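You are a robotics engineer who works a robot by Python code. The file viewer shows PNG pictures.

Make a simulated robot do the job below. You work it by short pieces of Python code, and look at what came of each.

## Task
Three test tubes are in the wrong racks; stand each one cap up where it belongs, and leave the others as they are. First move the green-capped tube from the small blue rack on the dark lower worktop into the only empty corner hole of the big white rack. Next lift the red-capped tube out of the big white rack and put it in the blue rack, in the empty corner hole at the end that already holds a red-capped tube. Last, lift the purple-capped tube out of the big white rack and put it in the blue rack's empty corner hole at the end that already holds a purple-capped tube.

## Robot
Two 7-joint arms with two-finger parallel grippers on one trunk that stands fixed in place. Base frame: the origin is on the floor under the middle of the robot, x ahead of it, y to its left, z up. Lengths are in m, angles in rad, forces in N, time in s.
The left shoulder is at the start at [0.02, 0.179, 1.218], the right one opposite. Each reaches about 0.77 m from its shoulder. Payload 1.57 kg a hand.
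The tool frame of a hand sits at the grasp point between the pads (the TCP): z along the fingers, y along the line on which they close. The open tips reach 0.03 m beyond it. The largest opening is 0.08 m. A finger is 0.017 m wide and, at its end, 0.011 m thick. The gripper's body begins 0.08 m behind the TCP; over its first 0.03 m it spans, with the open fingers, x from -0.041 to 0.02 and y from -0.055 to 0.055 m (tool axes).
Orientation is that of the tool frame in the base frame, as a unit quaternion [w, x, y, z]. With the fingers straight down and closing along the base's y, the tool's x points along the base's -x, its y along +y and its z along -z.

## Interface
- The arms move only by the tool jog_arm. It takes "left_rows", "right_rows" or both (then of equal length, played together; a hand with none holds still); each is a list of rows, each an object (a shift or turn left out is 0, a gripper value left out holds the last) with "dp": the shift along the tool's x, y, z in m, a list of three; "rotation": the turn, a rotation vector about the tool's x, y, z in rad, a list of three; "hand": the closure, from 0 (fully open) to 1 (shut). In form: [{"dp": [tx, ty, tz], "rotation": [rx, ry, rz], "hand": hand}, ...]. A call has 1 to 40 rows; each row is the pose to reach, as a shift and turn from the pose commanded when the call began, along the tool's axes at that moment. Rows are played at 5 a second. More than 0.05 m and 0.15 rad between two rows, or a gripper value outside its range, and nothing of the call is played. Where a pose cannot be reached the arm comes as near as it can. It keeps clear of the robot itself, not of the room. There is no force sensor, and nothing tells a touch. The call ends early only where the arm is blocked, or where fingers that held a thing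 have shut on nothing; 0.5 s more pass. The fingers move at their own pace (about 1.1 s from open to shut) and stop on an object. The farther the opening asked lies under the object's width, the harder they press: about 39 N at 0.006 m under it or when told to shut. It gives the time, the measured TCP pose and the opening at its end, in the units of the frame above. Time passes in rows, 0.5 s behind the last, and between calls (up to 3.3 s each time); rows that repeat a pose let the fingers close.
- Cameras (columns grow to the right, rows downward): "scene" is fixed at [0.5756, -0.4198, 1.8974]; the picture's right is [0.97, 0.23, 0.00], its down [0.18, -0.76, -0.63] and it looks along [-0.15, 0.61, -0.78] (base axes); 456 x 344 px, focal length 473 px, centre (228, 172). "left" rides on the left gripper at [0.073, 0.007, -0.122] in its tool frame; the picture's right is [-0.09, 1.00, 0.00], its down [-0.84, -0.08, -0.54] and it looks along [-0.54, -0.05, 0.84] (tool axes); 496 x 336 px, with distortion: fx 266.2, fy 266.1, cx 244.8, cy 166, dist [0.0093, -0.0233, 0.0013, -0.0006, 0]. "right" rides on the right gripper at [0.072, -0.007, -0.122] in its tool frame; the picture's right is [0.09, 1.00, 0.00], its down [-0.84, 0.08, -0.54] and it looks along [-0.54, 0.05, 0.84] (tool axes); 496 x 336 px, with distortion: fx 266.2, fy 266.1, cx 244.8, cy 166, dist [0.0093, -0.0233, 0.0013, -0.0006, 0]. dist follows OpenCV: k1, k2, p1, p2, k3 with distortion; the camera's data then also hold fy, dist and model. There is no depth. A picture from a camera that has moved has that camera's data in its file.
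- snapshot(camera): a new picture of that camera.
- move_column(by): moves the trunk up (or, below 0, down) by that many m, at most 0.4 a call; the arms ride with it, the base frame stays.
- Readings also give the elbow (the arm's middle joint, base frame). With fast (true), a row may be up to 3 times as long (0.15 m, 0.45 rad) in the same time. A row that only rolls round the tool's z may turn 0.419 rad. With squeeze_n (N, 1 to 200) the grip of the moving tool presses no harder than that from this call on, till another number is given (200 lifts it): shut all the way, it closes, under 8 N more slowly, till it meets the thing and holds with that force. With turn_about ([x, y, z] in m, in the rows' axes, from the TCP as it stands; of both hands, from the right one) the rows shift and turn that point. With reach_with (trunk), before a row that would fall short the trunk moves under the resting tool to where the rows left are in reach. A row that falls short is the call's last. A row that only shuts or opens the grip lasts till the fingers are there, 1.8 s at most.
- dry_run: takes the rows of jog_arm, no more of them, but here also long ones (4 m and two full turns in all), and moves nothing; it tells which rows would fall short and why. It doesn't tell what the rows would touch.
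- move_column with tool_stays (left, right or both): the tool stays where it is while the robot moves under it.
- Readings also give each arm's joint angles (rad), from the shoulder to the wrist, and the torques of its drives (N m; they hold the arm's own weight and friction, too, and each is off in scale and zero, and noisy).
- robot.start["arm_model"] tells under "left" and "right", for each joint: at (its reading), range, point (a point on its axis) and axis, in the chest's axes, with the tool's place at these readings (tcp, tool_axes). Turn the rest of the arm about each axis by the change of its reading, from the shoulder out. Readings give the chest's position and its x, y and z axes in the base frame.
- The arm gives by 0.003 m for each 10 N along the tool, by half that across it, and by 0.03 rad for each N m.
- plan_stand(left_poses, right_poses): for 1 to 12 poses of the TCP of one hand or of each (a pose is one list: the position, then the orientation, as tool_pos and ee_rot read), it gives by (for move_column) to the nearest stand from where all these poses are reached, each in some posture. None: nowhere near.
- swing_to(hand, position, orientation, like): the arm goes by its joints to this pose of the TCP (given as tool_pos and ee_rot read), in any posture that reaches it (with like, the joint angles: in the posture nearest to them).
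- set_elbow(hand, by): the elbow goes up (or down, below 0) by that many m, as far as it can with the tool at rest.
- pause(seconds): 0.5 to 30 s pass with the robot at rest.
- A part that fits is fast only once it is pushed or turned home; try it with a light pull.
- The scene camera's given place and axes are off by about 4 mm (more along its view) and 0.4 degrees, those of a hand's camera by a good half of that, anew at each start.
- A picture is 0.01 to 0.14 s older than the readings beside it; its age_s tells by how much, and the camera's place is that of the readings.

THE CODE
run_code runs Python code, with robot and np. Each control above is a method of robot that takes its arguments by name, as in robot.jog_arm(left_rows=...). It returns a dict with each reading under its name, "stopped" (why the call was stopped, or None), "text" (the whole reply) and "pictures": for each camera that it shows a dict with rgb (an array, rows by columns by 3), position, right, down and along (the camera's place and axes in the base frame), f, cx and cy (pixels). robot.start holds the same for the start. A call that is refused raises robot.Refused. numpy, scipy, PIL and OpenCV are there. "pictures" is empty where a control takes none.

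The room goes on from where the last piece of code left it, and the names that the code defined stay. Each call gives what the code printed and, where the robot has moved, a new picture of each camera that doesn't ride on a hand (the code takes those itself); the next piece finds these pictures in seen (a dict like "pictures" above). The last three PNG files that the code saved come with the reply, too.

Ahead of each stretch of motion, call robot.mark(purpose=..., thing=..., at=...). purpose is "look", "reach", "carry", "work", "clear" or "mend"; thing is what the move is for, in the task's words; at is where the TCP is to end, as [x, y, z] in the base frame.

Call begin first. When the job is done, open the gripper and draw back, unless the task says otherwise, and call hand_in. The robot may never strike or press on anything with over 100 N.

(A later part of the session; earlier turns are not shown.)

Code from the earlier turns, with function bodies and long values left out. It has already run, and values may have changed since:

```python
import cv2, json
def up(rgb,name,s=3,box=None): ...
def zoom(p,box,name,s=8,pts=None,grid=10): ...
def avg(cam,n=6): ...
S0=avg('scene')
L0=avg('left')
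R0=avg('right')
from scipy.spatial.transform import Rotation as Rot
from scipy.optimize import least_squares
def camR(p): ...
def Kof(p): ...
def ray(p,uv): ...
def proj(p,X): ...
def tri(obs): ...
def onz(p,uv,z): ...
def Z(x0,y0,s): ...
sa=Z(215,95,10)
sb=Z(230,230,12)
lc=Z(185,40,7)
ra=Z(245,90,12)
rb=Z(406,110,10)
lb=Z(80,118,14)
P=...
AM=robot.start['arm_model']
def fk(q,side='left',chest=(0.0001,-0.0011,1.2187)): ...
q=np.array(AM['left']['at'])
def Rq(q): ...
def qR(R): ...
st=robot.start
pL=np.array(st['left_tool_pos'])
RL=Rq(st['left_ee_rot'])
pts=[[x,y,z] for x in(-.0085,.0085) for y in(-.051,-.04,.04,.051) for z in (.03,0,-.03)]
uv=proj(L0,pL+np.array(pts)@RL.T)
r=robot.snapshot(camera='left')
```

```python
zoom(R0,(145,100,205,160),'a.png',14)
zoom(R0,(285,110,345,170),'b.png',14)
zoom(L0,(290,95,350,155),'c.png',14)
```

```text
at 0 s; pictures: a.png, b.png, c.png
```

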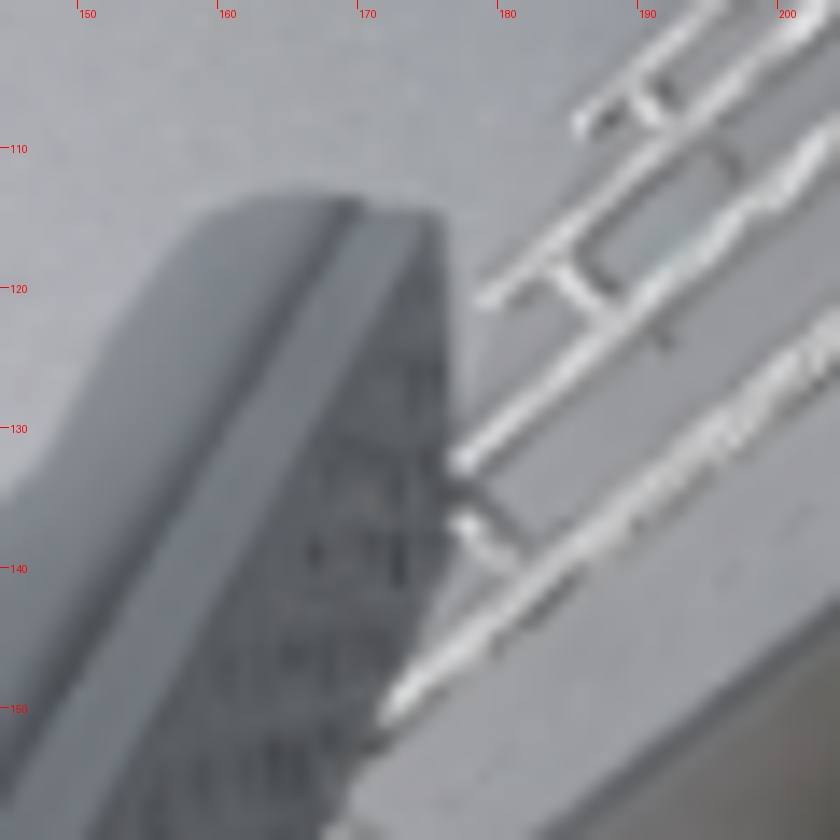

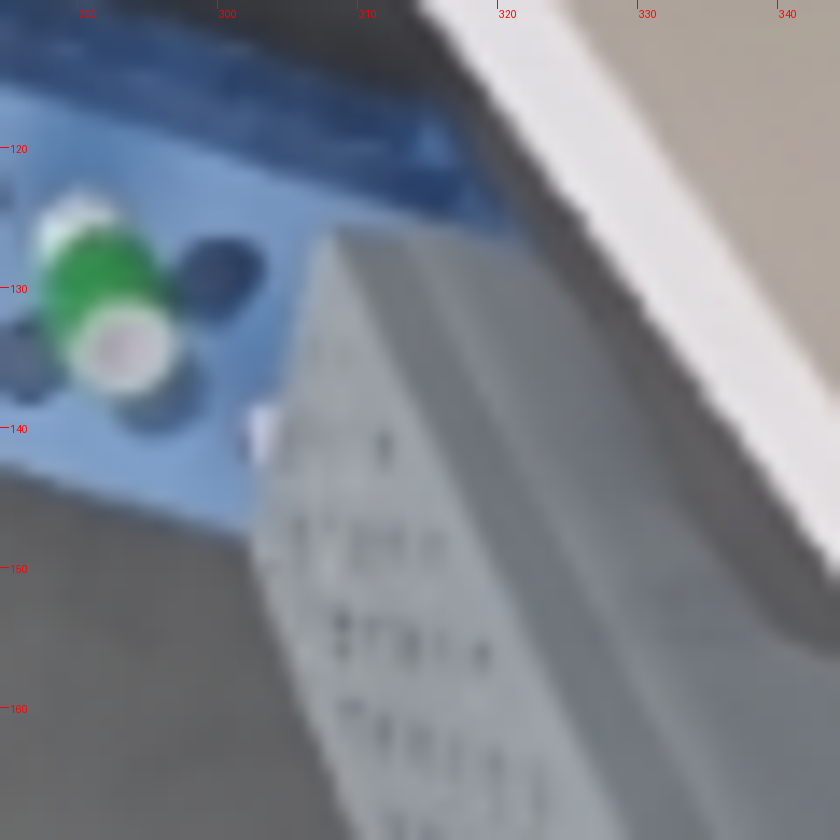

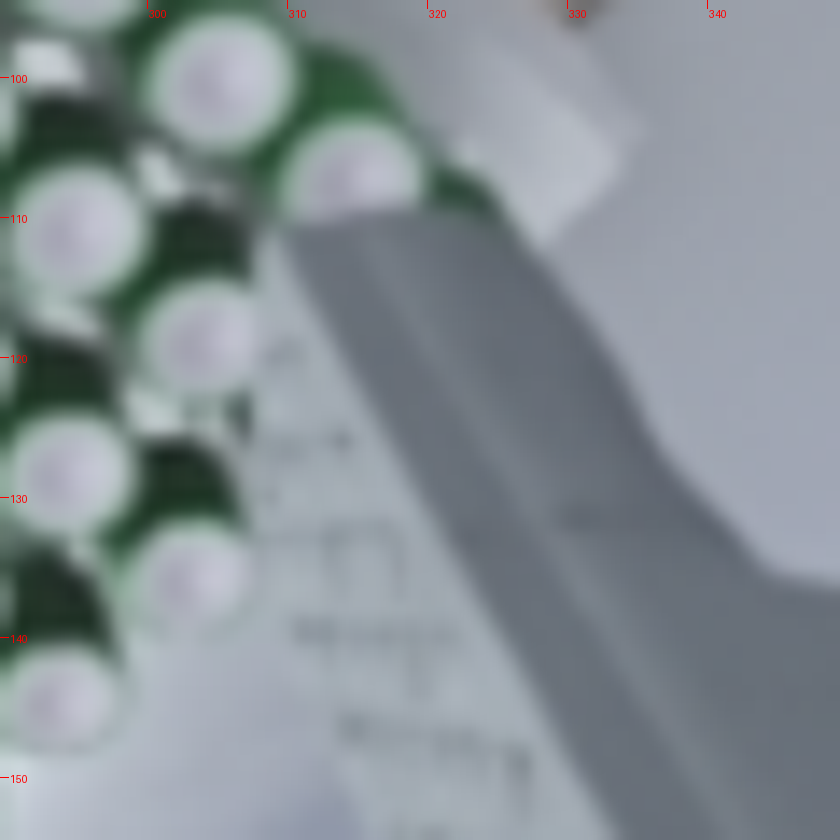

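```python
PICS={'S0':(S0,'scene'),'L0':(L0,'left'),'R0':(R0,'right')}
OBS=[] # (pic, spec, uv, sigma)
def add(pic,spec,uv,s=.35): OBS.append((pic,spec,np.array(uv,float),s))
nm={id(S0):'S0',id(L0):'L0',id(R0):'R0'}
for k,v in P.items():
    if k[1:].isdigit(): spec=(k[0],int(k[1]),int(k[2]));s=.3
    else: spec=('P',k);s=.8 if 'corner' in k else .35
    for p,uv in v: add(nm[id(p)],spec,uv,s)
for (i,j),xy in {(1,0):(519,652),(1,1):(577,623),(1,2):(633,595),(1,3):(691,570),(2,1):(536,574),(2,2):(592,548),(2,3):(649,520),(2,4):(707,493),(3,3):(608,475),(3,4):(665,451)}.items(): add('S0',('W',i,j),sa(*xy),.4)
for (i,j),xy in {(1,2):(354,852),(1,3):(412,893),(1,4):(470,932),(2,3):(464,843),(2,4):(521,882)}.items(): add('L0',('W',i,j),lc(*xy),.3)
for (i,j),xy in {(1,0):(597,447),(1,1):(632,529),(1,2):(667,607),(1,3):(698,682),(1,4):(728,755),(2,3):(826,617),(2,4):(852,693)}.items(): add('R0',('W',i,j),rb(*xy),.35)
for (i,j),xy in {(1,0):(441,409),(3,0):(666,480),(1,1):(397,511)}.items(): add('R0',('B',i,j),ra(*xy),.35)
add('S0',('B',4,0),sb(452,270));add('L0',('B',1,0),lb(420,352))
pR=np.array(st['right_tool_pos'])
def F(pos,R,w,sx,sy): return ('F',pos,R,w,sx,sy)
add('L0',F(pL,RL,.0801,1,-1),(172.5,122.8),.4);add('L0',F(pL,RL,.0801,-1,-1),(178.5,146.1),.4)
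add('L0',F(pL,RL,.0801,1,1),Z(290,95,14)(268,228),.4)
add('R0',F(pR,RL,.0801,1,-1),Z(145,100,14)(443,210),.4);add('R0',F(pR,RL,.0801,-1,-1),Z(145,100,14)(458,540),.8)
add('R0',F(pR,RL,.0801,1,1),Z(285,110,14)(322,226),.4);add('R0',F(pR,RL,.0801,-1,1),Z(285,110,14)(247,548),.5)
sc=Z(185,0,10)
add('S0',F(pL,RL,.0801,1,1),sc(343,574),.6);add('S0',F(pL,RL,.0801,-1,1),sc(418,583),.6)
def corr(p,c,n=None):
    R=camR(p);q=dict(p);c=np.array(c)+(0 if n is None else n)
    q['position']=np.array(p['position'])+R@c[:3];R=R@Rot.from_rotvec(c[3:]).as_matrix()
    q['right'],q['down'],q['along']=R.T;return q
def hole(V,r,i,j):
    x,y,z,a,p=V[r]
    return np.array([x+p*(j*np.cos(a)-i*np.sin(a)),y+p*(j*np.sin(a)+i*np.cos(a)),z])
PRI={'scene':(np.zeros(6),[.004,.004,.008,.007,.007,.007]),'left':(np.zeros(6),[.0023,.0023,.004,.004,.004,.004]),'right':(np.zeros(6),[.0023,.0023,.004,.004,.004,.004]),
'W':([.4987,.3675,.9537,.785,.0185],[1]*5),'B':([.5128,.1135,.8273,-.22,.0185],[1]*5),'fing':([.0085,0,.029],[.0005,.0005,.002]),
'f_scene':([0],[.003]),'f_left':([0],[.003]),'f_right':([0],[.003])}
V={}
def point(V,spec):
    if spec[0]=='P': return V['P'+spec[1]]
    if spec[0]=='F':
        _,pos,R,w,sx,sy=spec;f=V['fing'];return pos+R@np.array([sx*f[0],sy*(w/2+f[1]),f[2]])
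    return hole(V,*spec)
def cam(name,V_=None):
    V_=V if V_ is None else V_
    p,c=PICS[name];q=corr(p,V_[c],V_.get('n'+name));k=1+V_['f_'+c][0];q['fy']=q.get('fy',q['f'])*k;q['f']=q['f']*k;return q
def BA(show=True):
    global V
    pri=dict(PRI)
    for n,(p,c) in PICS.items():
        if c!='scene' and any(o[0]==n for o in OBS): pri['n'+n]=(np.zeros(6),[.0004]*3+[.0012]*3)
    for n in sorted({o[1][1] for o in OBS if o[1][0]=='P'}):
        ob=[(PICS[o[0]][0],o[2]) for o in OBS if o[1][0]=='P' and o[1][1]==n]
        pri['P'+n]=(tri(ob)[0],[1]*3)
    ks=list(pri);x0=np.concatenate([pri[k][0] for k in ks]);sg=np.concatenate([pri[k][1] for k in ks])
    def un(x):
        d={};i=0
        for k in ks: n=len(pri[k][0]);d[k]=x[i:i+n];i+=n
        return d
    G={n:[o for o in OBS if o[0]==n] for n in PICS};G={n:g for n,g in G.items() if g}
    def rs(d): return {n:(proj(cam(n,d),[point(d,o[1]) for o in g])-np.array([o[2] for o in g])) for n,g in G.items()}
    def f(x):
        r=rs(un(x));return np.concatenate([(r[n]/np.array([o[3] for o in G[n]])[:,None]).ravel() for n in G]+[(x-x0)/sg])
    s=least_squares(f,x0,x_scale=.001,method='lm');V=un(s.x)
    sd=un(np.sqrt(np.diag(np.linalg.inv(s.jac.T@s.jac))))
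    if show:
        print('chi2',2*s.cost,'dof',len(s.fun)-len(x0))
        for k in ks: print(k,V[k],'+-',sd[k])
        for n,r in rs(V).items():
            print(n,'rms',np.sqrt((r**2).mean()).round(2),[(o[1][:3] if o[1][0]!='F' else o[1][4:],e.round(1)) for o,e in zip(G[n],r) if abs(e).max()>2.5*o[3]])
BA()
```

```text
chi2 43.51657112623483 dof 168
scene [ 0.0002  0.0002  0.0067 -0.0051  0.0014  0.0026] +- [0.0033 0.0035 0.0046 0.003  0.0028 0.0027]
left [ 0.0012  0.0021  0.0025 -0.0003  0.0043  0.0016] +- [0.0007 0.0009 0.0018 0.0026 0.0032 0.0023]
right [ 0.0002 -0.0006 -0.0027 -0.0044  0.0029  0.0002] +- [0.0007 0.001  0.0018 0.003  0.0029 0.0018]
W [0.5009 0.3692 0.9505 0.7969 0.0186] +- [0.001  0.0008 0.0023 0.004  0.0001]
B [ 0.5163  0.1148  0.8211 -0.223   0.019 ] +- [0.0015 0.0009 0.0033 0.0077 0.0002]
fing [0.0082 0.0008 0.0293] +- [0.0001 0.0003 0.0015]
f_scene [0.0013] +- [0.0028]
f_left [-0.0003] +- [0.0027]
f_right [-0.002] +- [0.0028]
nL0 [ 0.      0.0001  0.     -0.      0.0004  0.0001] +- [0.0004 0.0004 0.0004 0.0012 0.0012 0.0012]
nR0 [ 0.     -0.     -0.     -0.0004  0.0003  0.    ] +- [0.0004 0.0004 0.0004 0.0012 0.0012 0.0012]
PBbottomcorner [0.4959 0.0991 0.768 ] +- [0.0022 0.0019 0.0062]
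PBgreen [0.5245 0.1514 0.8553] +- [0.0015 0.0009 0.0031]
PBred [0.5332 0.1109 0.8555] +- [0.0016 0.0009 0.0032]
PWbottomcorner [0.5035 0.3435 0.9006] +- [0.0022 0.0038 0.0053]
PWg50 [0.4471 0.4227 0.9859] +- [0.001  0.0008 0.0024]
PWg54 [0.4991 0.4746 0.986 ] +- [0.0012 0.001  0.0024]
PWg90 [0.3796 0.4902 0.9853] +- [0.0009 0.001  0.0026]
PWpurple [0.5516 0.4209 0.9852] +- [0.0012 0.001  0.0023]
PWred [0.4727 0.3957 0.986 ] +- [0.0011 0.0008 0.0023]
PWtopcorner [0.5018 0.3443 0.9495] +- [0.0018 0.0014 0.0033]
Plipcorner [0.4455 0.1498 0.8665] +- [0.0018 0.002  0.0057]
Ptopcorner [0.439  0.1601 0.8967] +- [0.0017 0.002  0.0055]
S0 rms 0.2 []
L0 rms 0.13 []
R0 rms 0.18 []
at 0 s; pictures: none, as the robot has not moved
```

```python
from scipy.spatial.transform import Slerp
from math import comb
def hole(V,r,i,j):
    x,y,z,a,p,p2=V[r]
    return np.array([x+p*j*np.cos(a)-p2*i*np.sin(a),y+p*j*np.sin(a)+p2*i*np.cos(a),z])
PRI['W']=([.5,.369,.951,.79,.0185,.019],[1]*6);PRI['B']=([.516,.115,.821,-.22,.019,.019],[1]*6)
BA(False);print(V['W'],V['B'],V['PBgreen'],V['left'])
R_down=np.diag([-1.,1,-1])
def Ryt(yaw,tilt=0):
    # yaw about z; tilt>0: fingers point outward (away from the camera side)
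    return Rot.from_euler('z',yaw,degrees=True).as_matrix()@Rot.from_euler('y',-tilt,degrees=True).as_matrix()@R_down
CMD={'left':[pL.copy(),RL.copy(),0.],'right':[pR.copy(),RL.copy(),0.]}
def ease(t): return t-np.sin(2*np.pi*t)/(2*np.pi)*.85
def bez(C,n=400):
    C=np.array(C,float);k=len(C)-1;t=np.linspace(0,1,n)[:,None]
    return sum(comb(k,i)*t**i*(1-t)**(k-i)*C[i] for i in range(k+1))
def plan(side,curve,R1=None,w=None,N=10,rwin=(0,1),hwin=(0,1)):
    p0,R0_,h0=CMD[side];R1=R0_ if R1 is None else R1;h1=h0 if w is None else 1-w/.08
    L=np.r_[0,np.cumsum(np.linalg.norm(np.diff(curve,axis=0),axis=1))+1e-12]
    sl=Slerp([0,1],Rot.from_matrix([R0_,R1]));out=[]
    def win(s,w_):
        u=np.clip((s-w_[0])/(w_[1]-w_[0]),0,1);return u if w_==(0,1) else u*u*(3-2*u)
    for k in range(1,N+1):
        s=min(1,ease(k/N));p=np.array([np.interp(s*L[-1],L,curve[:,i]) for i in range(3)])
        out.append((p,sl(win(s,rwin)).as_matrix(),None if w is None else h0+(h1-h0)*win(s,hwin)))
    return out
def rows(side,pl):
    p0,R0_,h0=CMD[side];o=[]
    for p,R,h in pl:
        r={'dp':(R0_.T@(p-p0)).tolist(),'rotation':Rot.from_matrix(R0_.T@R).as_rotvec().tolist()}
        if h is not None: r['hand']=float(np.clip(h,0,1))
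        o.append(r)
    return o
def dry(**pl): 
    r=robot.dry_run(**{s+'_rows':rows(s,p) for s,p in pl.items()});print(r['text']);return r
LAST=robot.start
def go(kw={},**pl):
    global LAST
    r=robot.jog_arm(**{s+'_rows':rows(s,p) for s,p in pl.items()},**kw);LAST=r
    for s,p in pl.items():
        hs=[a[2] for a in p if a[2] is not None]
        CMD[s]=[p[-1][0].copy(),p[-1][1].copy(),hs[-1] if hs else CMD[s][2]]
        print(s,'cmd',CMD[s][0],'err mm',(np.array(r[s+'_tool_pos'])-CMD[s][0])*1e3,'rot err',Rot.from_matrix(Rq(r[s+'_ee_rot'])@CMD[s][1].T).as_rotvec())
    print('stopped',r['stopped']);print(r['text']);return r
g=V['PBgreen'];YB=np.degrees(V['B'][3])
e=np.array([g[0],g[1],.925])
plL=plan('left',bez([pL,[.46,.27,1.13],[e[0],e[1],1.06],e]),Ryt(YB),.036,N=20,hwin=(.2,.8))
plR=plan('right',bez([pR,pR+[-.02,-.15,0]]),N=10);plR+= [plR[-1]]*10
dry(left=plL,right=plR)
for tl in (0,5,7,8,10):
    R=Ryt(24,tl);p=V['PWpurple']+[0,0,-.009]-R@[0,0,.021]
    print(tl,robot.plan_stand(left_poses=[list(p)+qR(R),list(p+[0,0,.07])+qR(R)])['text'])
    dry(left=[(p+[0,0,.07],R,None),(p,R,None)])
```

```text
[0.5009 0.3694 0.9501 0.7866 0.0183 0.0191] [ 0.5158  0.1145  0.8209 -0.2269  0.0187  0.0191] [0.524  0.1512 0.8551] [0.0014 0.0022 0.0026 0.0009 0.0035 0.0015]
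left hand would fall short: row 13, 14, 15, 16, 17, 18, 19, 20 (row 13: joint 1, 2 at its end (1 is at the shoulder); short by 0.026 m and 0.017 rad; another posture of the arm reaches the last pose; with reach_with the robot looks for a place from which the rows are in reach)
0 by: None
left hand would fall short: row 1, 2 (row 1: joint 1, 2 at its end (1 is at the shoulder); short by 0.043 m and 0.07 rad; no clear posture reaches the last pose from here; it does with the tool turned by [0.489, -0.192, 0.0] rad about the base axes; with reach_with the robot looks for a place from which the rows are in reach)
5 by: None
left hand would fall short: row 1, 2 (row 1: joint 1, 2 at its end (1 is at the shoulder); short by 0.02 m and 0.035 rad; another posture of the arm reaches the last pose; with reach_with the robot looks for a place from which the rows are in reach)
7 by: None
left hand would fall short: row 1, 2 (row 1: joint 1, 2 at its end (1 is at the shoulder); short by 0.009 m and 0.017 rad; another posture of the arm reaches the last pose; with reach_with the robot looks for a place from which the rows are in reach)
8 by: None
left hand would fall short: row 2 (row 2: joint 1, 2 at its end (1 is at the shoulder); short by 0.07 m and 0.0 rad; another posture of the arm reaches the last pose; with reach_with the robot looks for a place from which the rows are in reach)
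10 by: None
left hand would fall short: row 2 (row 2: joint 1, 2 at its end (1 is at the shoulder); short by 0.029 m and 0.0 rad; another posture of the arm reaches the last pose; with reach_with the robot looks for a place from which the rows are in reach)
at 0 s; pictures: scene
```

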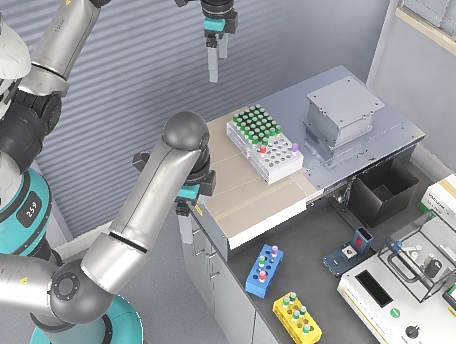

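```python
RNG=np.array(AM['left']['range'])
def ik(p,R,q0,ez=None,chest=(0.0001,-0.0011,1.2187),side='left'):
    def f(q):
        P_,R_,pts=fk(q,side,chest)
        return np.r_[(P_-p)*10,Rot.from_matrix(R_@R.T).as_rotvec()*2,(q-q0)*.003,[] if ez is None else [(pts[3,2]-ez)*.5]]
    s=least_squares(f,np.clip(q0,RNG[:,0]+.01,RNG[:,1]-.01),bounds=(RNG[:,0],RNG[:,1]));return s.x,np.linalg.norm(s.fun[:3])/10
q0=np.array(st['left_joint angles'])
print('wall',onz(S0,(73,240),.08),onz(S0,(110,222),.08),onz(L0,(1020/2.5,0),0),onz(L0,(1205/2.5,275/2.5),0),onz(L0,(1020/2.5,0),.77),onz(L0,(1205/2.5,275/2.5),.77))
print('top far edge',onz(L0,(780/2.5,0),.9),onz(L0,(1188/2.5,462/2.5),.9))
for z in (.925,1.0,1.05):
  for ez in (1.15,1.22,1.28):
    e=np.array([g[0],g[1],z])
    q1,er=ik(e,Ryt(YB),np.array([1.5,.4,-1.7,.9,1.7,-1.5,0]),ez)
    print(z,ez,q1,er,fk(q1)[2][3])
q1,er=ik(np.array([g[0],g[1],1.]),Ryt(YB),np.array([1.5,.4,-1.7,.9,1.7,-1.5,0]),1.2)
for t in np.linspace(0,1,11):
    P_,R_,pts=fk(q0+(q1-q0)*t);print(round(t,1),P_,R_[:,2],'elbow',pts[3],'wrist',pts[5])
```

```text
wall [-0.3468  0.4748  0.08  ] [-0.2239  0.6017  0.08  ] [0.3518 1.1399 0.    ] [0.8925 1.6519 0.    ] [0.308  0.7376 0.77  ] [0.5366 0.9541 0.77  ]
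top far edge [0.2899 0.536  0.9   ] [0.6421 0.8842 0.9   ]
0.925 1.15 [ 1.2956  0.4461 -1.3425  1.0642  1.3026 -1.5424  0.3666] 3.507207542494774e-07 [0.2861 0.2788 1.1503]
0.925 1.22 [ 1.6188  0.4137 -2.0168  1.0641  1.8276 -1.2236  0.3684] 3.0965109893773126e-07 [0.2973 0.2717 1.2198]
0.925 1.28 [ 1.8288  0.2384 -2.5656  1.0645  2.3704 -0.9759  0.2073] 2.8924302003056436e-05 [0.3033 0.2318 1.2689]
1.0 1.15 [ 1.2658  0.4043 -0.9826  1.1206  1.1008 -1.8419  0.3402] 6.667213198109377e-07 [0.289  0.271  1.1505]
1.0 1.22 [ 1.5813  0.483  -1.6246  1.1205  1.6002 -1.5308  0.4099] 3.6172139424759023e-07 [0.2912 0.2883 1.22  ]
1.0 1.28 [ 1.8501  0.399  -2.1779  1.1205  2.0378 -1.2619  0.3409] 4.0818830741264994e-07 [0.2912 0.2697 1.2797]
1.05 1.15 [ 1.2934  0.3432 -0.8035  1.1078  0.987  -2.0071  0.3007] 2.3965927706694202e-05 [0.2958 0.2569 1.1606]
1.05 1.22 [ 1.5564  0.4694 -1.3796  1.1075  1.4757 -1.7299  0.4025] 3.6561259433128733e-07 [0.2924 0.285  1.2202]
1.05 1.28 [ 1.832   0.4484 -1.9303  1.1075  1.8911 -1.4642  0.3725] 2.852651544555817e-07 [0.2873 0.2804 1.2798]
0.0 [0.3486 0.4353 1.2111] [-0.0007 -0.0006 -1.    ] elbow [0.085  0.4242 1.363 ] wrist [0.3487 0.4355 1.4211]
0.1 [0.3225 0.4836 1.175 ] [ 0.0357 -0.0889 -0.9954] elbow [0.0567 0.4479 1.3257] wrist [0.3149 0.5023 1.3841]
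0.2 [0.3071 0.5067 1.1232] [ 0.0559 -0.189  -0.9804] elbow [0.0427 0.4631 1.2808] wrist [0.2953 0.5464 1.329 ]
0.3 [0.3077 0.5037 1.0651] [ 0.0564 -0.29   -0.9554] elbow [0.045  0.4692 1.2336] wrist [0.2958 0.5646 1.2657]
0.4 [0.3247 0.4772 1.011 ] [ 0.0346 -0.3774 -0.9254] elbow [0.0631 0.4661 1.1902] wrist [0.3174 0.5564 1.2053]
0.5 [0.3543 0.4319 0.969 ] [-0.0081 -0.4358 -0.9   ] elbow [0.0947 0.4539 1.1557] wrist [0.3559 0.5234 1.158 ]
0.6 [0.3907 0.3743 0.9437] [-0.0624 -0.4512 -0.8902] elbow [0.1359 0.4332 1.1344] wrist [0.4037 0.4691 1.1306]
0.7 [0.4283 0.3117 0.936 ] [-0.1109 -0.4141 -0.9034] elbow [0.1814 0.405  1.1287] wrist [0.4516 0.3987 1.1257]
0.8 [0.4636 0.2507 0.9442] [-0.1302 -0.3217 -0.9378] elbow [0.2257 0.3704 1.139 ] wrist [0.4909 0.3183 1.1411]
0.9 [0.4952 0.1962 0.9659] [-0.0978 -0.1792 -0.9789] elbow [0.2636 0.3308 1.1639] wrist [0.5157 0.2339 1.1715]
1.0 [0.524  0.1512 1.    ] [-0. -0. -1.] elbow [0.2908 0.2876 1.2002] wrist [0.5239 0.1513 1.21  ]
at 0 s; pictures: none, as the robot has not moved
```

```python
mid=np.array([.49,.26,1.11])
q1,er=ik(mid,Ryt(YB),np.array([1.5,.4,-1.7,.9,1.7,-1.5,0]),1.25);print(q1,er)
for t in np.linspace(0,1,11):
    P_,R_,pts=fk(q0+(q1-q0)*t);print(round(t,1),P_,R_[:,2],'elbow',pts[3],'wrist',pts[5])
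```

```text
[ 1.687   0.7607 -1.4013  1.249   1.5724 -1.834   0.2689] 4.172102397659726e-07
0.0 [0.3486 0.4353 1.2111] [-0.0007 -0.0006 -1.    ] elbow [0.085  0.4242 1.363 ] wrist [0.3487 0.4355 1.4211]
0.1 [0.3198 0.4782 1.1895] [ 0.0329 -0.0719 -0.9969] elbow [0.055  0.4447 1.3341] wrist [0.3128 0.4933 1.3989]
0.2 [0.3015 0.5006 1.1542] [ 0.0546 -0.1589 -0.9858] elbow [0.0381 0.4593 1.2976] wrist [0.29   0.534  1.3612]
0.3 [0.2982 0.5029 1.1129] [ 0.0614 -0.25   -0.9663] elbow [0.0362 0.4675 1.2586] wrist [0.2852 0.5554 1.3159]
0.4 [0.3105 0.4871 1.0743] [ 0.0505 -0.331  -0.9423] elbow [0.0489 0.4692 1.2224] wrist [0.2998 0.5567 1.2721]
0.5 [0.3353 0.457  1.0451] [ 0.0219 -0.3874 -0.9216] elbow [0.0746 0.4645 1.1938] wrist [0.3307 0.5384 1.2386]
0.6 [0.3678 0.4173 1.0297] [-0.0181 -0.4064 -0.9135] elbow [0.1096 0.4535 1.1769] wrist [0.3716 0.5027 1.2215]
0.7 [0.4029 0.3733 1.0294] [-0.0565 -0.3786 -0.9238] elbow [0.1494 0.4368 1.1742] wrist [0.4147 0.4528 1.2234]
0.8 [0.4363 0.3298 1.0437] [-0.076  -0.2994 -0.9511] elbow [0.1889 0.4149 1.1864] wrist [0.4522 0.3927 1.2434]
0.9 [0.4657 0.2911 1.071 ] [-0.0603 -0.1706 -0.9835] elbow [0.2233 0.3885 1.2125] wrist [0.4783 0.327  1.2775]
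1.0 [0.49 0.26 1.11] [-0. -0. -1.] elbow [0.2482 0.3586 1.2501] wrist [0.49   0.2601 1.32  ]
at 0 s; pictures: none, as the robot has not moved
```

```python
mid=np.array([.49,.26,1.13])
q1,er=ik(mid,Ryt(YB),np.array([1.5,.4,-1.7,.9,1.7,-1.5,0]),1.28);print(q1,er)
robot.mark(purpose='reach',thing='green-capped tube in the blue rack',at=[float(g[0]),float(g[1]),.867])
r=robot.swing_to(hand='left',position=mid.tolist(),orientation=qR(Ryt(YB)),like=q1.tolist());print(r['text']);LAST=r
CMD['left']=[mid.copy(),Ryt(YB),0.]
L1=avg('left');up(L1['rgb'],'a.png',2.5)
```

```text
[ 1.8415  0.7493 -1.6027  1.2162  1.705  -1.7822  0.2512] 4.1421104168185117e-07
time: 4.4
left_tool_pos: [0.4895, 0.259, 1.1292]
left_ee_rot: [0.001, 0.113, 0.994, 0.001]
left_gripper_width: 0.0801
left_joint angles: [1.801, 0.749, -1.532, 1.22, 1.663, -1.81, 0.258]
left_joint torques: [11.84, -1.35, 5.49, -0.03, 0.01, -0.07, -0.09]
left_elbow: [0.2435, 0.3571, 1.2718]
right_tool_pos: [0.3981, 0.0504, 1.1558]
right_ee_rot: [0.0, 0.0, 1.0, 0.0]
right_gripper_width: 0.0801
right_joint angles: [1.702, 0.105, -1.223, 1.391, -1.501, 1.948, -1.82]
right_joint torques: [8.99, 0.2, 7.06, -0.57, -0.04, -0.23, 0.0]
right_elbow: [0.3096, -0.1842, 1.2646]
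trunk travel left (down, up): [-0.272, 0.298]
chest position: [0.0001, -0.001, 1.2187]
chest axes: [[1.0, 0.0, 0.0], [0.0, 1.0, -0.0001], [0.0, 0.0001, 1.0]]
at 4 s; pictures: scene, a.png
```

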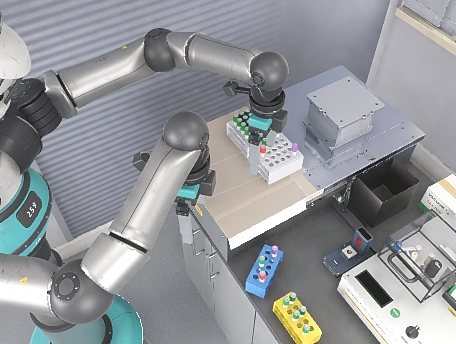

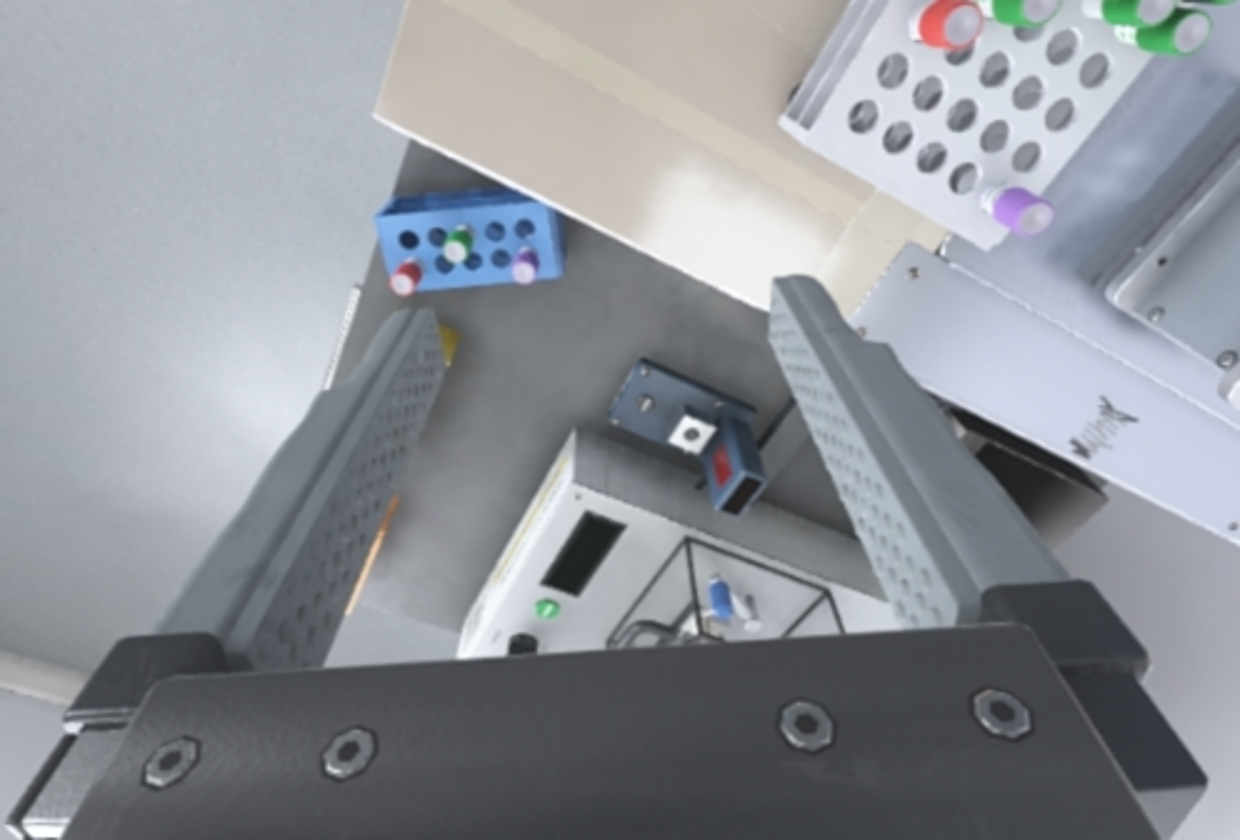

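```python
PICS['L1']=(L1,'left')
def allpts(): return [hole(V,'W',i,j) for i in range(4) for j in range(5)]+[hole(V,'B',i,j) for i in range(5) for j in range(2)]+[v for k,v in V.items() if k[0]=='P']
uv=proj(cam('L1'),allpts())
zoom(L1,(140,40,240,125),'a.png',11,uv)
zoom(L1,(305,0,465,110),'b.png',8,uv)
zoom(L1,(290,95,350,155),'c.png',12)
```

```text
at 4 s; pictures: a.png, b.png, c.png
```

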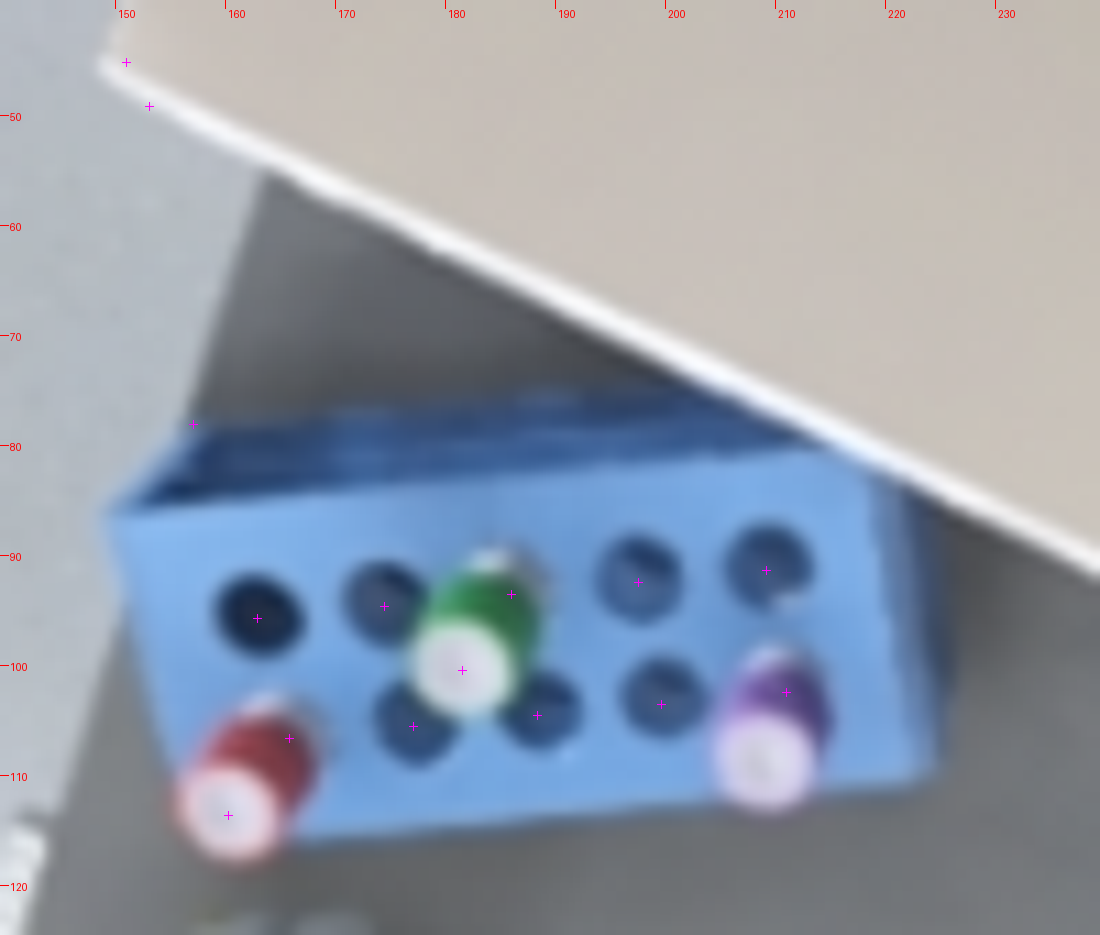

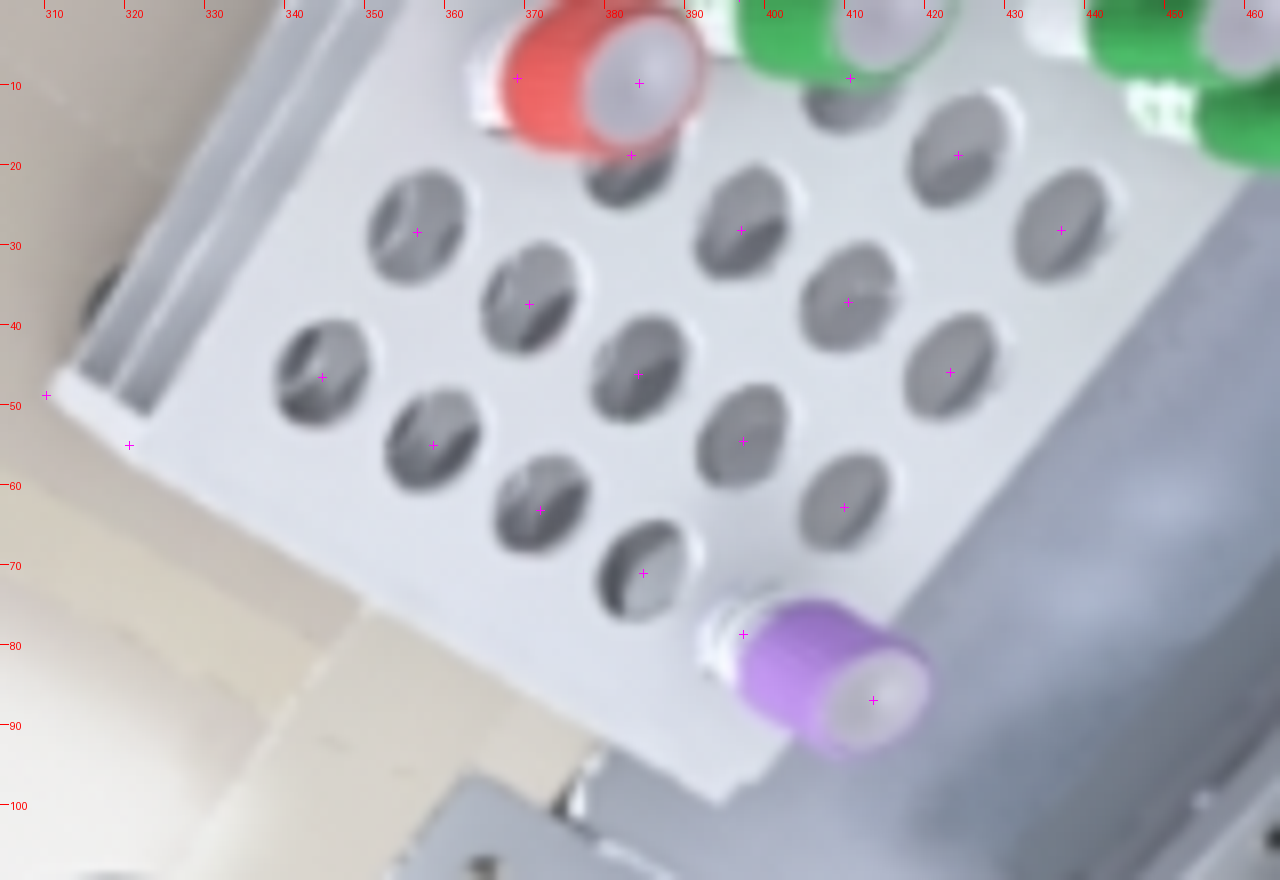

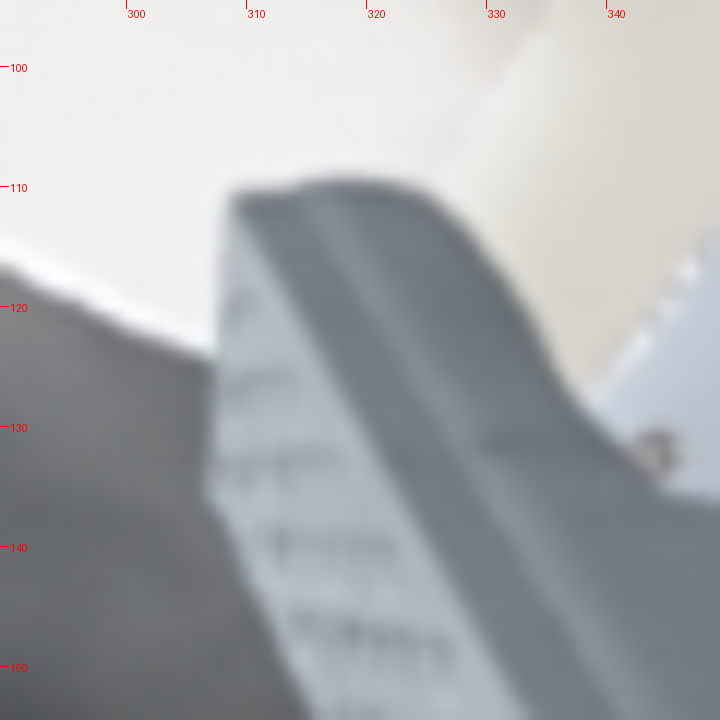

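```python
za=Z(140,40,11);zb=Z(305,0,8)
for (i,j),xy in {(0,0):(259,615),(1,0):(386,604),(3,0):(639,579),(4,0):(769,567),(3,1):(664,697),(2,1):(541,709),(1,1):(416,725)}.items(): add('L1',('B',i,j),za(*xy),.3)
add('L1',('P','Bgreen'),za(463,668),.3);add('L1',('P','Bred'),za(229,811),.3);add('L1',('P','Bpurple'),za(765,761),.3);add('S0',('P','Bpurple'),sb(538,215),.35)
for (i,j),xy in {(0,0):(322,373),(0,1):(433,440),(0,2):(541,505),(0,3):(643,570),(1,0):(417,227),(1,1):(529,299),(1,2):(638,369),(1,3):(742,437),(1,4):(844,503),(2,2):(742,224),(2,3):(848,298),(2,4):(951,367),(3,3):(958,151),(3,4):(1061,226)}.items(): add('L1',('W',i,j),zb(*xy),.3)
add('L1',('P','Wred'),zb(641,79),.3);add('L1',('P','Wpurple'),zb(874,698),.3)
add('L1',('P','lipcorner'),za(100,72),1.)
add('L0',F(pL,RL,.0801,-1,1),Z(290,95,12)(205,490),.4)
BA()
g=V['PBgreen'];YB=np.degrees(V['B'][3])
e=np.array([g[0],g[1],.915])
plL=plan('left',bez([CMD['left'][0],[.515,.19,1.09],[e[0],e[1],1.03],e]),Ryt(YB),.034,N=14,hwin=(0.05,.7))
plR=plan('right',bez([pR,pR+[-.02,-.15,0]]),N=8);plR+= [plR[-1]]*6
dry(left=plL,right=plR)
for tl in (5,6,7,8,10):
    R=Ryt(24,tl);p=V['PWpurple']+[0,0,-.009]-R@[0,0,.021]
    print(tl)
    dry(left=[(p+[0,0,.07],R,None),(p,R,None)])
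```

```text
chi2 43.591941658098875 dof 226
scene [ 0.0005  0.0004  0.0066 -0.005   0.0009  0.0035] +- [0.0033 0.0035 0.0042 0.0029 0.0028 0.0023]
left [0.0014 0.0025 0.0026 0.0012 0.0042 0.0022] +- [0.0005 0.0009 0.0017 0.0024 0.0025 0.002 ]
right [ 0.0001 -0.0004 -0.0022 -0.0022  0.0035  0.0005] +- [0.0006 0.001  0.0017 0.0026 0.0025 0.0017]
W [0.5008 0.3697 0.9498 0.7858 0.0184 0.0191] +- [0.0008 0.0006 0.0019 0.003  0.0001 0.0001]
B [ 0.516   0.1149  0.8201 -0.2247  0.0186  0.0191] +- [0.0012 0.0008 0.0024 0.0055 0.0003 0.0001]
fing [0.0081 0.0007 0.0294] +- [0.0001 0.0003 0.0015]
f_scene [0.0013] +- [0.0028]
f_left [0.0006] +- [0.0026]
f_right [-0.0019] +- [0.0027]
nL0 [ 0.     -0.      0.      0.0004  0.0005  0.0001] +- [0.0004 0.0004 0.0004 0.001  0.001  0.001 ]
nR0 [ 0.     -0.     -0.     -0.0002  0.0003  0.    ] +- [0.0004 0.0004 0.0004 0.0012 0.0012 0.0012]
nL1 [ 0.      0.0001  0.     -0.0003 -0.0001  0.0001] +- [0.0004 0.0004 0.0004 0.001  0.001  0.001 ]
PBbottomcorner [0.4953 0.0993 0.767 ] +- [0.002  0.0019 0.0057]
PBgreen [0.5241 0.1516 0.8545] +- [0.0012 0.0008 0.0024]
PBpurple [0.5496 0.186  0.855 ] +- [0.0013 0.0008 0.0026]
PBred [0.5327 0.111  0.8547] +- [0.0012 0.0008 0.0024]
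PWbottomcorner [0.5031 0.3438 0.8999] +- [0.002  0.0037 0.0051]
PWg50 [0.4469 0.4228 0.9855] +- [0.0009 0.0007 0.0021]
PWg54 [0.4988 0.4747 0.9855] +- [0.001  0.0008 0.0021]
PWg90 [0.3794 0.4903 0.9851] +- [0.0008 0.0007 0.0023]
PWpurple [0.5516 0.4211 0.9845] +- [0.0009 0.0007 0.0019]
PWred [0.4725 0.3959 0.9856] +- [0.0008 0.0006 0.002 ]
PWtopcorner [0.5015 0.3445 0.9489] +- [0.0017 0.0013 0.003 ]
Plipcorner [0.4422 0.148  0.8717] +- [0.0012 0.001  0.0031]
Ptopcorner [0.4386 0.1602 0.8962] +- [0.0016 0.002  0.0051]
S0 rms 0.24 []
L0 rms 0.16 []
R0 rms 0.18 []
L1 rms 0.27 []
every row is in reach
5
left hand would fall short: row 1 (row 1: the arm is stretched; short by 0.005 m and 0.017 rad; another posture of the arm reaches the last pose; with reach_with the robot looks for a place from which the rows are in reach)
6
every row is in reach
7
every row is in reach
8
every row is in reach
10
every row is in reach
at 4 s; pictures: scene
```

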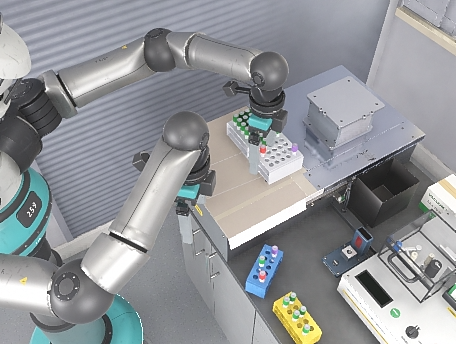

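```python
robot.mark(purpose='reach',thing='green-capped tube in the blue rack',at=[float(g[0]),float(g[1]),.866])
r=go(left=plL,right=plR)
L2=avg('left');PICS['L2']=(L2,'left');T2=(np.array(r['left_tool_pos']),Rq(r['left_ee_rot']),r['left_gripper_width'])
up(L2['rgb'],'a.png',2.5)
def fpts(T): return [point(V,F(T[0],T[1],T[2],sx,sy)) for sx in(1,-1) for sy in (1,-1)]
zoom(L2,(165,40,325,170),'b.png',8,proj(cam('L2'),allpts()+fpts(T2)))
```

```text
left cmd [0.5241 0.1516 0.915 ] err mm [ 0.8371  1.5345 -0.9   ] rot err [ 0.0022  0.0018 -0.0059]
right cmd [ 0.3781 -0.0997  1.1559] err mm [-0.4  1.6  1.8] rot err [0. 0. 0.]
stopped None
time: 7.4
left_tool_pos: [0.5249, 0.1531, 0.9141]
left_ee_rot: [-0.001, 0.115, 0.993, 0.001]
left_gripper_width: 0.0353
left_joint angles: [1.412, 0.445, -1.623, 1.038, 1.508, -1.398, 0.374]
left_joint torques: [12.85, 0.29, 5.13, 1.02, -0.11, 0.01, 0.0]
left_elbow: [0.2904, 0.2822, 1.1751]
right_tool_pos: [0.3777, -0.0981, 1.1577]
right_ee_rot: [0.0, 0.0, 1.0, 0.0]
right_gripper_width: 0.0801
right_joint angles: [1.901, 0.642, -1.485, 1.785, -1.246, 1.785, -1.951]
right_joint torques: [7.95, -1.46, 7.33, -2.62, -0.05, -0.21, 0.01]
right_elbow: [0.2559, -0.3281, 1.3017]
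left joints allow a turn about the tool's z of: [3.316, -2.618]
right joints allow a turn about the tool's z of: [5.411, -1.047]
trunk travel left (down, up): [-0.272, 0.298]
chest position: [0.0001, -0.0011, 1.2182]
chest axes: [[1.0, 0.0, 0.0], [0.0, 1.0, 0.0], [0.0, 0.0, 1.0]]
at 7 s; pictures: scene, a.png, b.png
```

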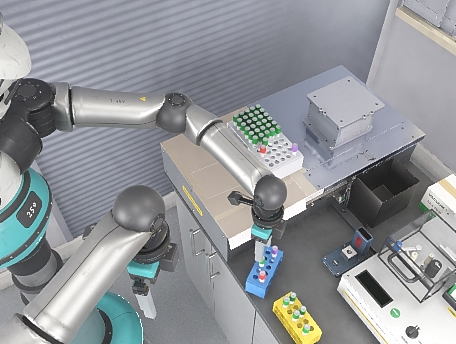

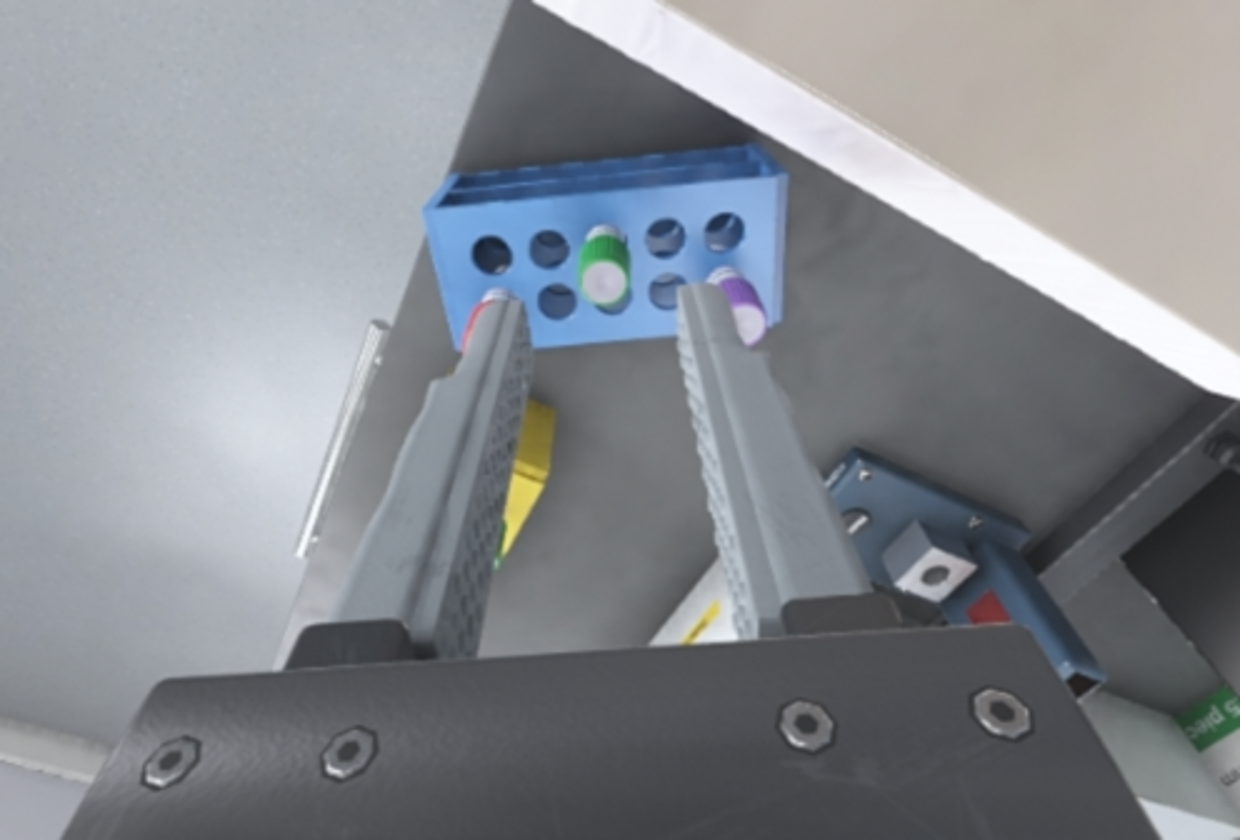

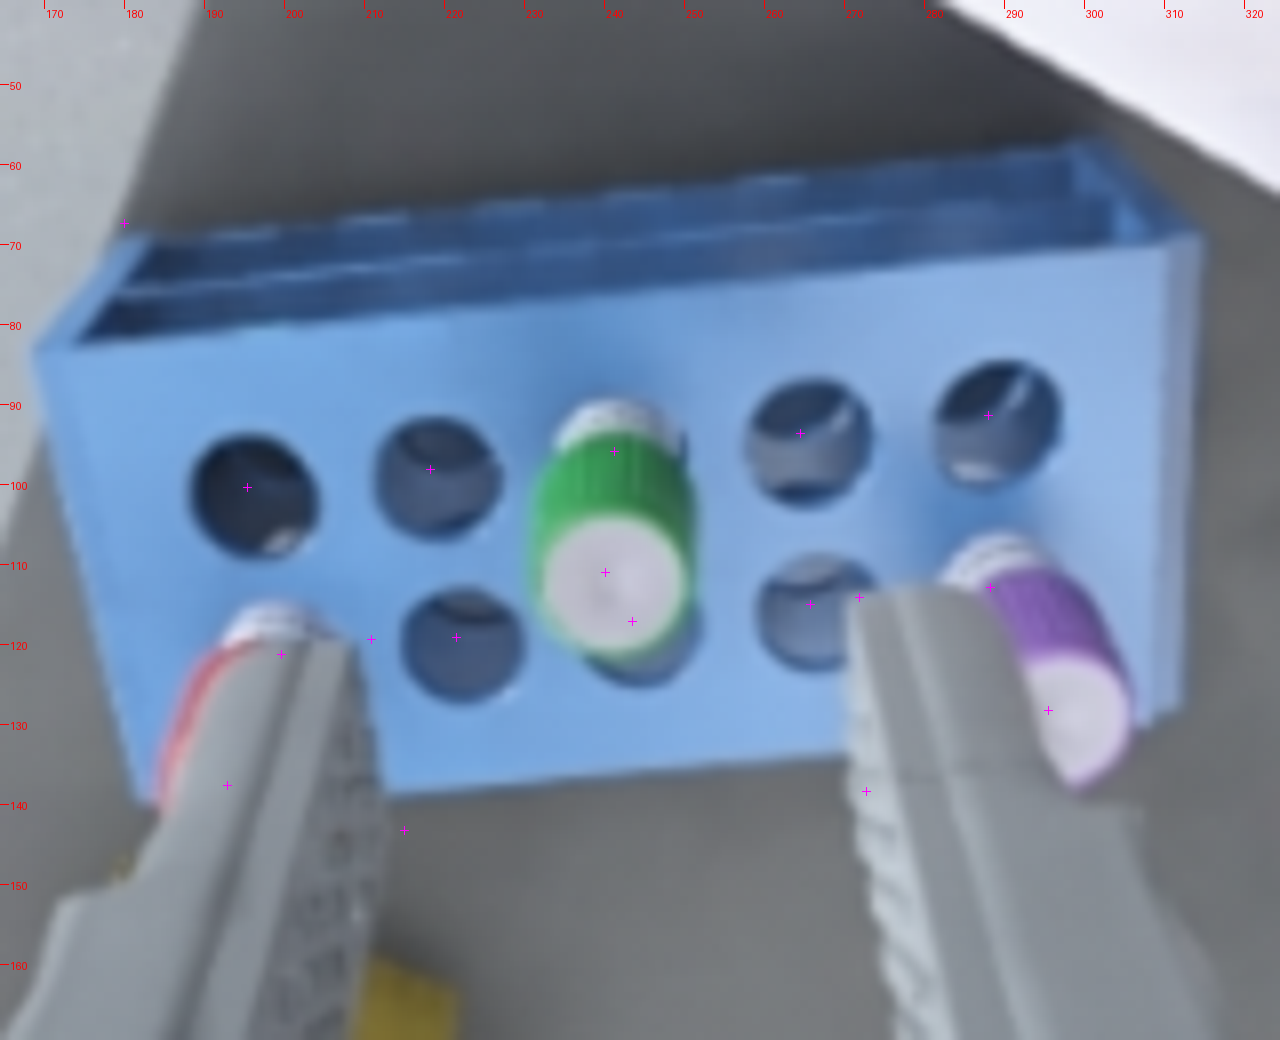

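```python
Rtc=RL.T@camR(L0);ptc=RL.T@(L0['position']-pL);print(ptc)
def tool(p): 
    R=camR(p)@Rtc.T;return p['position']-R@ptc,R
def showtool(p):
    a,R=tool(p);print('tool',a,'err mm',(a-CMD['left'][0])*1e3,'rot err',Rot.from_matrix(R@CMD['left'][1].T).as_rotvec());return a,R
print(tool(L1)[0]);a,R=showtool(L2);showtool(robot.snapshot(camera='left')['pictures']['left'])
L2b=avg('left');print(np.abs(L2b['rgb'].astype(float)-L2['rgb']).mean())
L2=L2b;PICS['L2']=(L2,'left')
zoom(L2,(165,40,325,170),'b.png',8,proj(cam('L2'),allpts()+fpts(tool(L2)+(.0353,))))
R2=avg('right');up(R2['rgb'],'c.png',2.5)
```

```text
[ 0.0725  0.0066 -0.1216]
[0.4899 0.2598 1.1295]
tool [0.5243 0.1524 0.9145] err mm [ 0.2697  0.7894 -0.5455] rot err [ 0.0009  0.0018 -0.0068]
tool [0.5243 0.1524 0.9145] err mm [ 0.2697  0.7894 -0.5455] rot err [ 0.0009  0.0018 -0.0068]
1.2621407770097286
at 7 s; pictures: b.png, c.png
```

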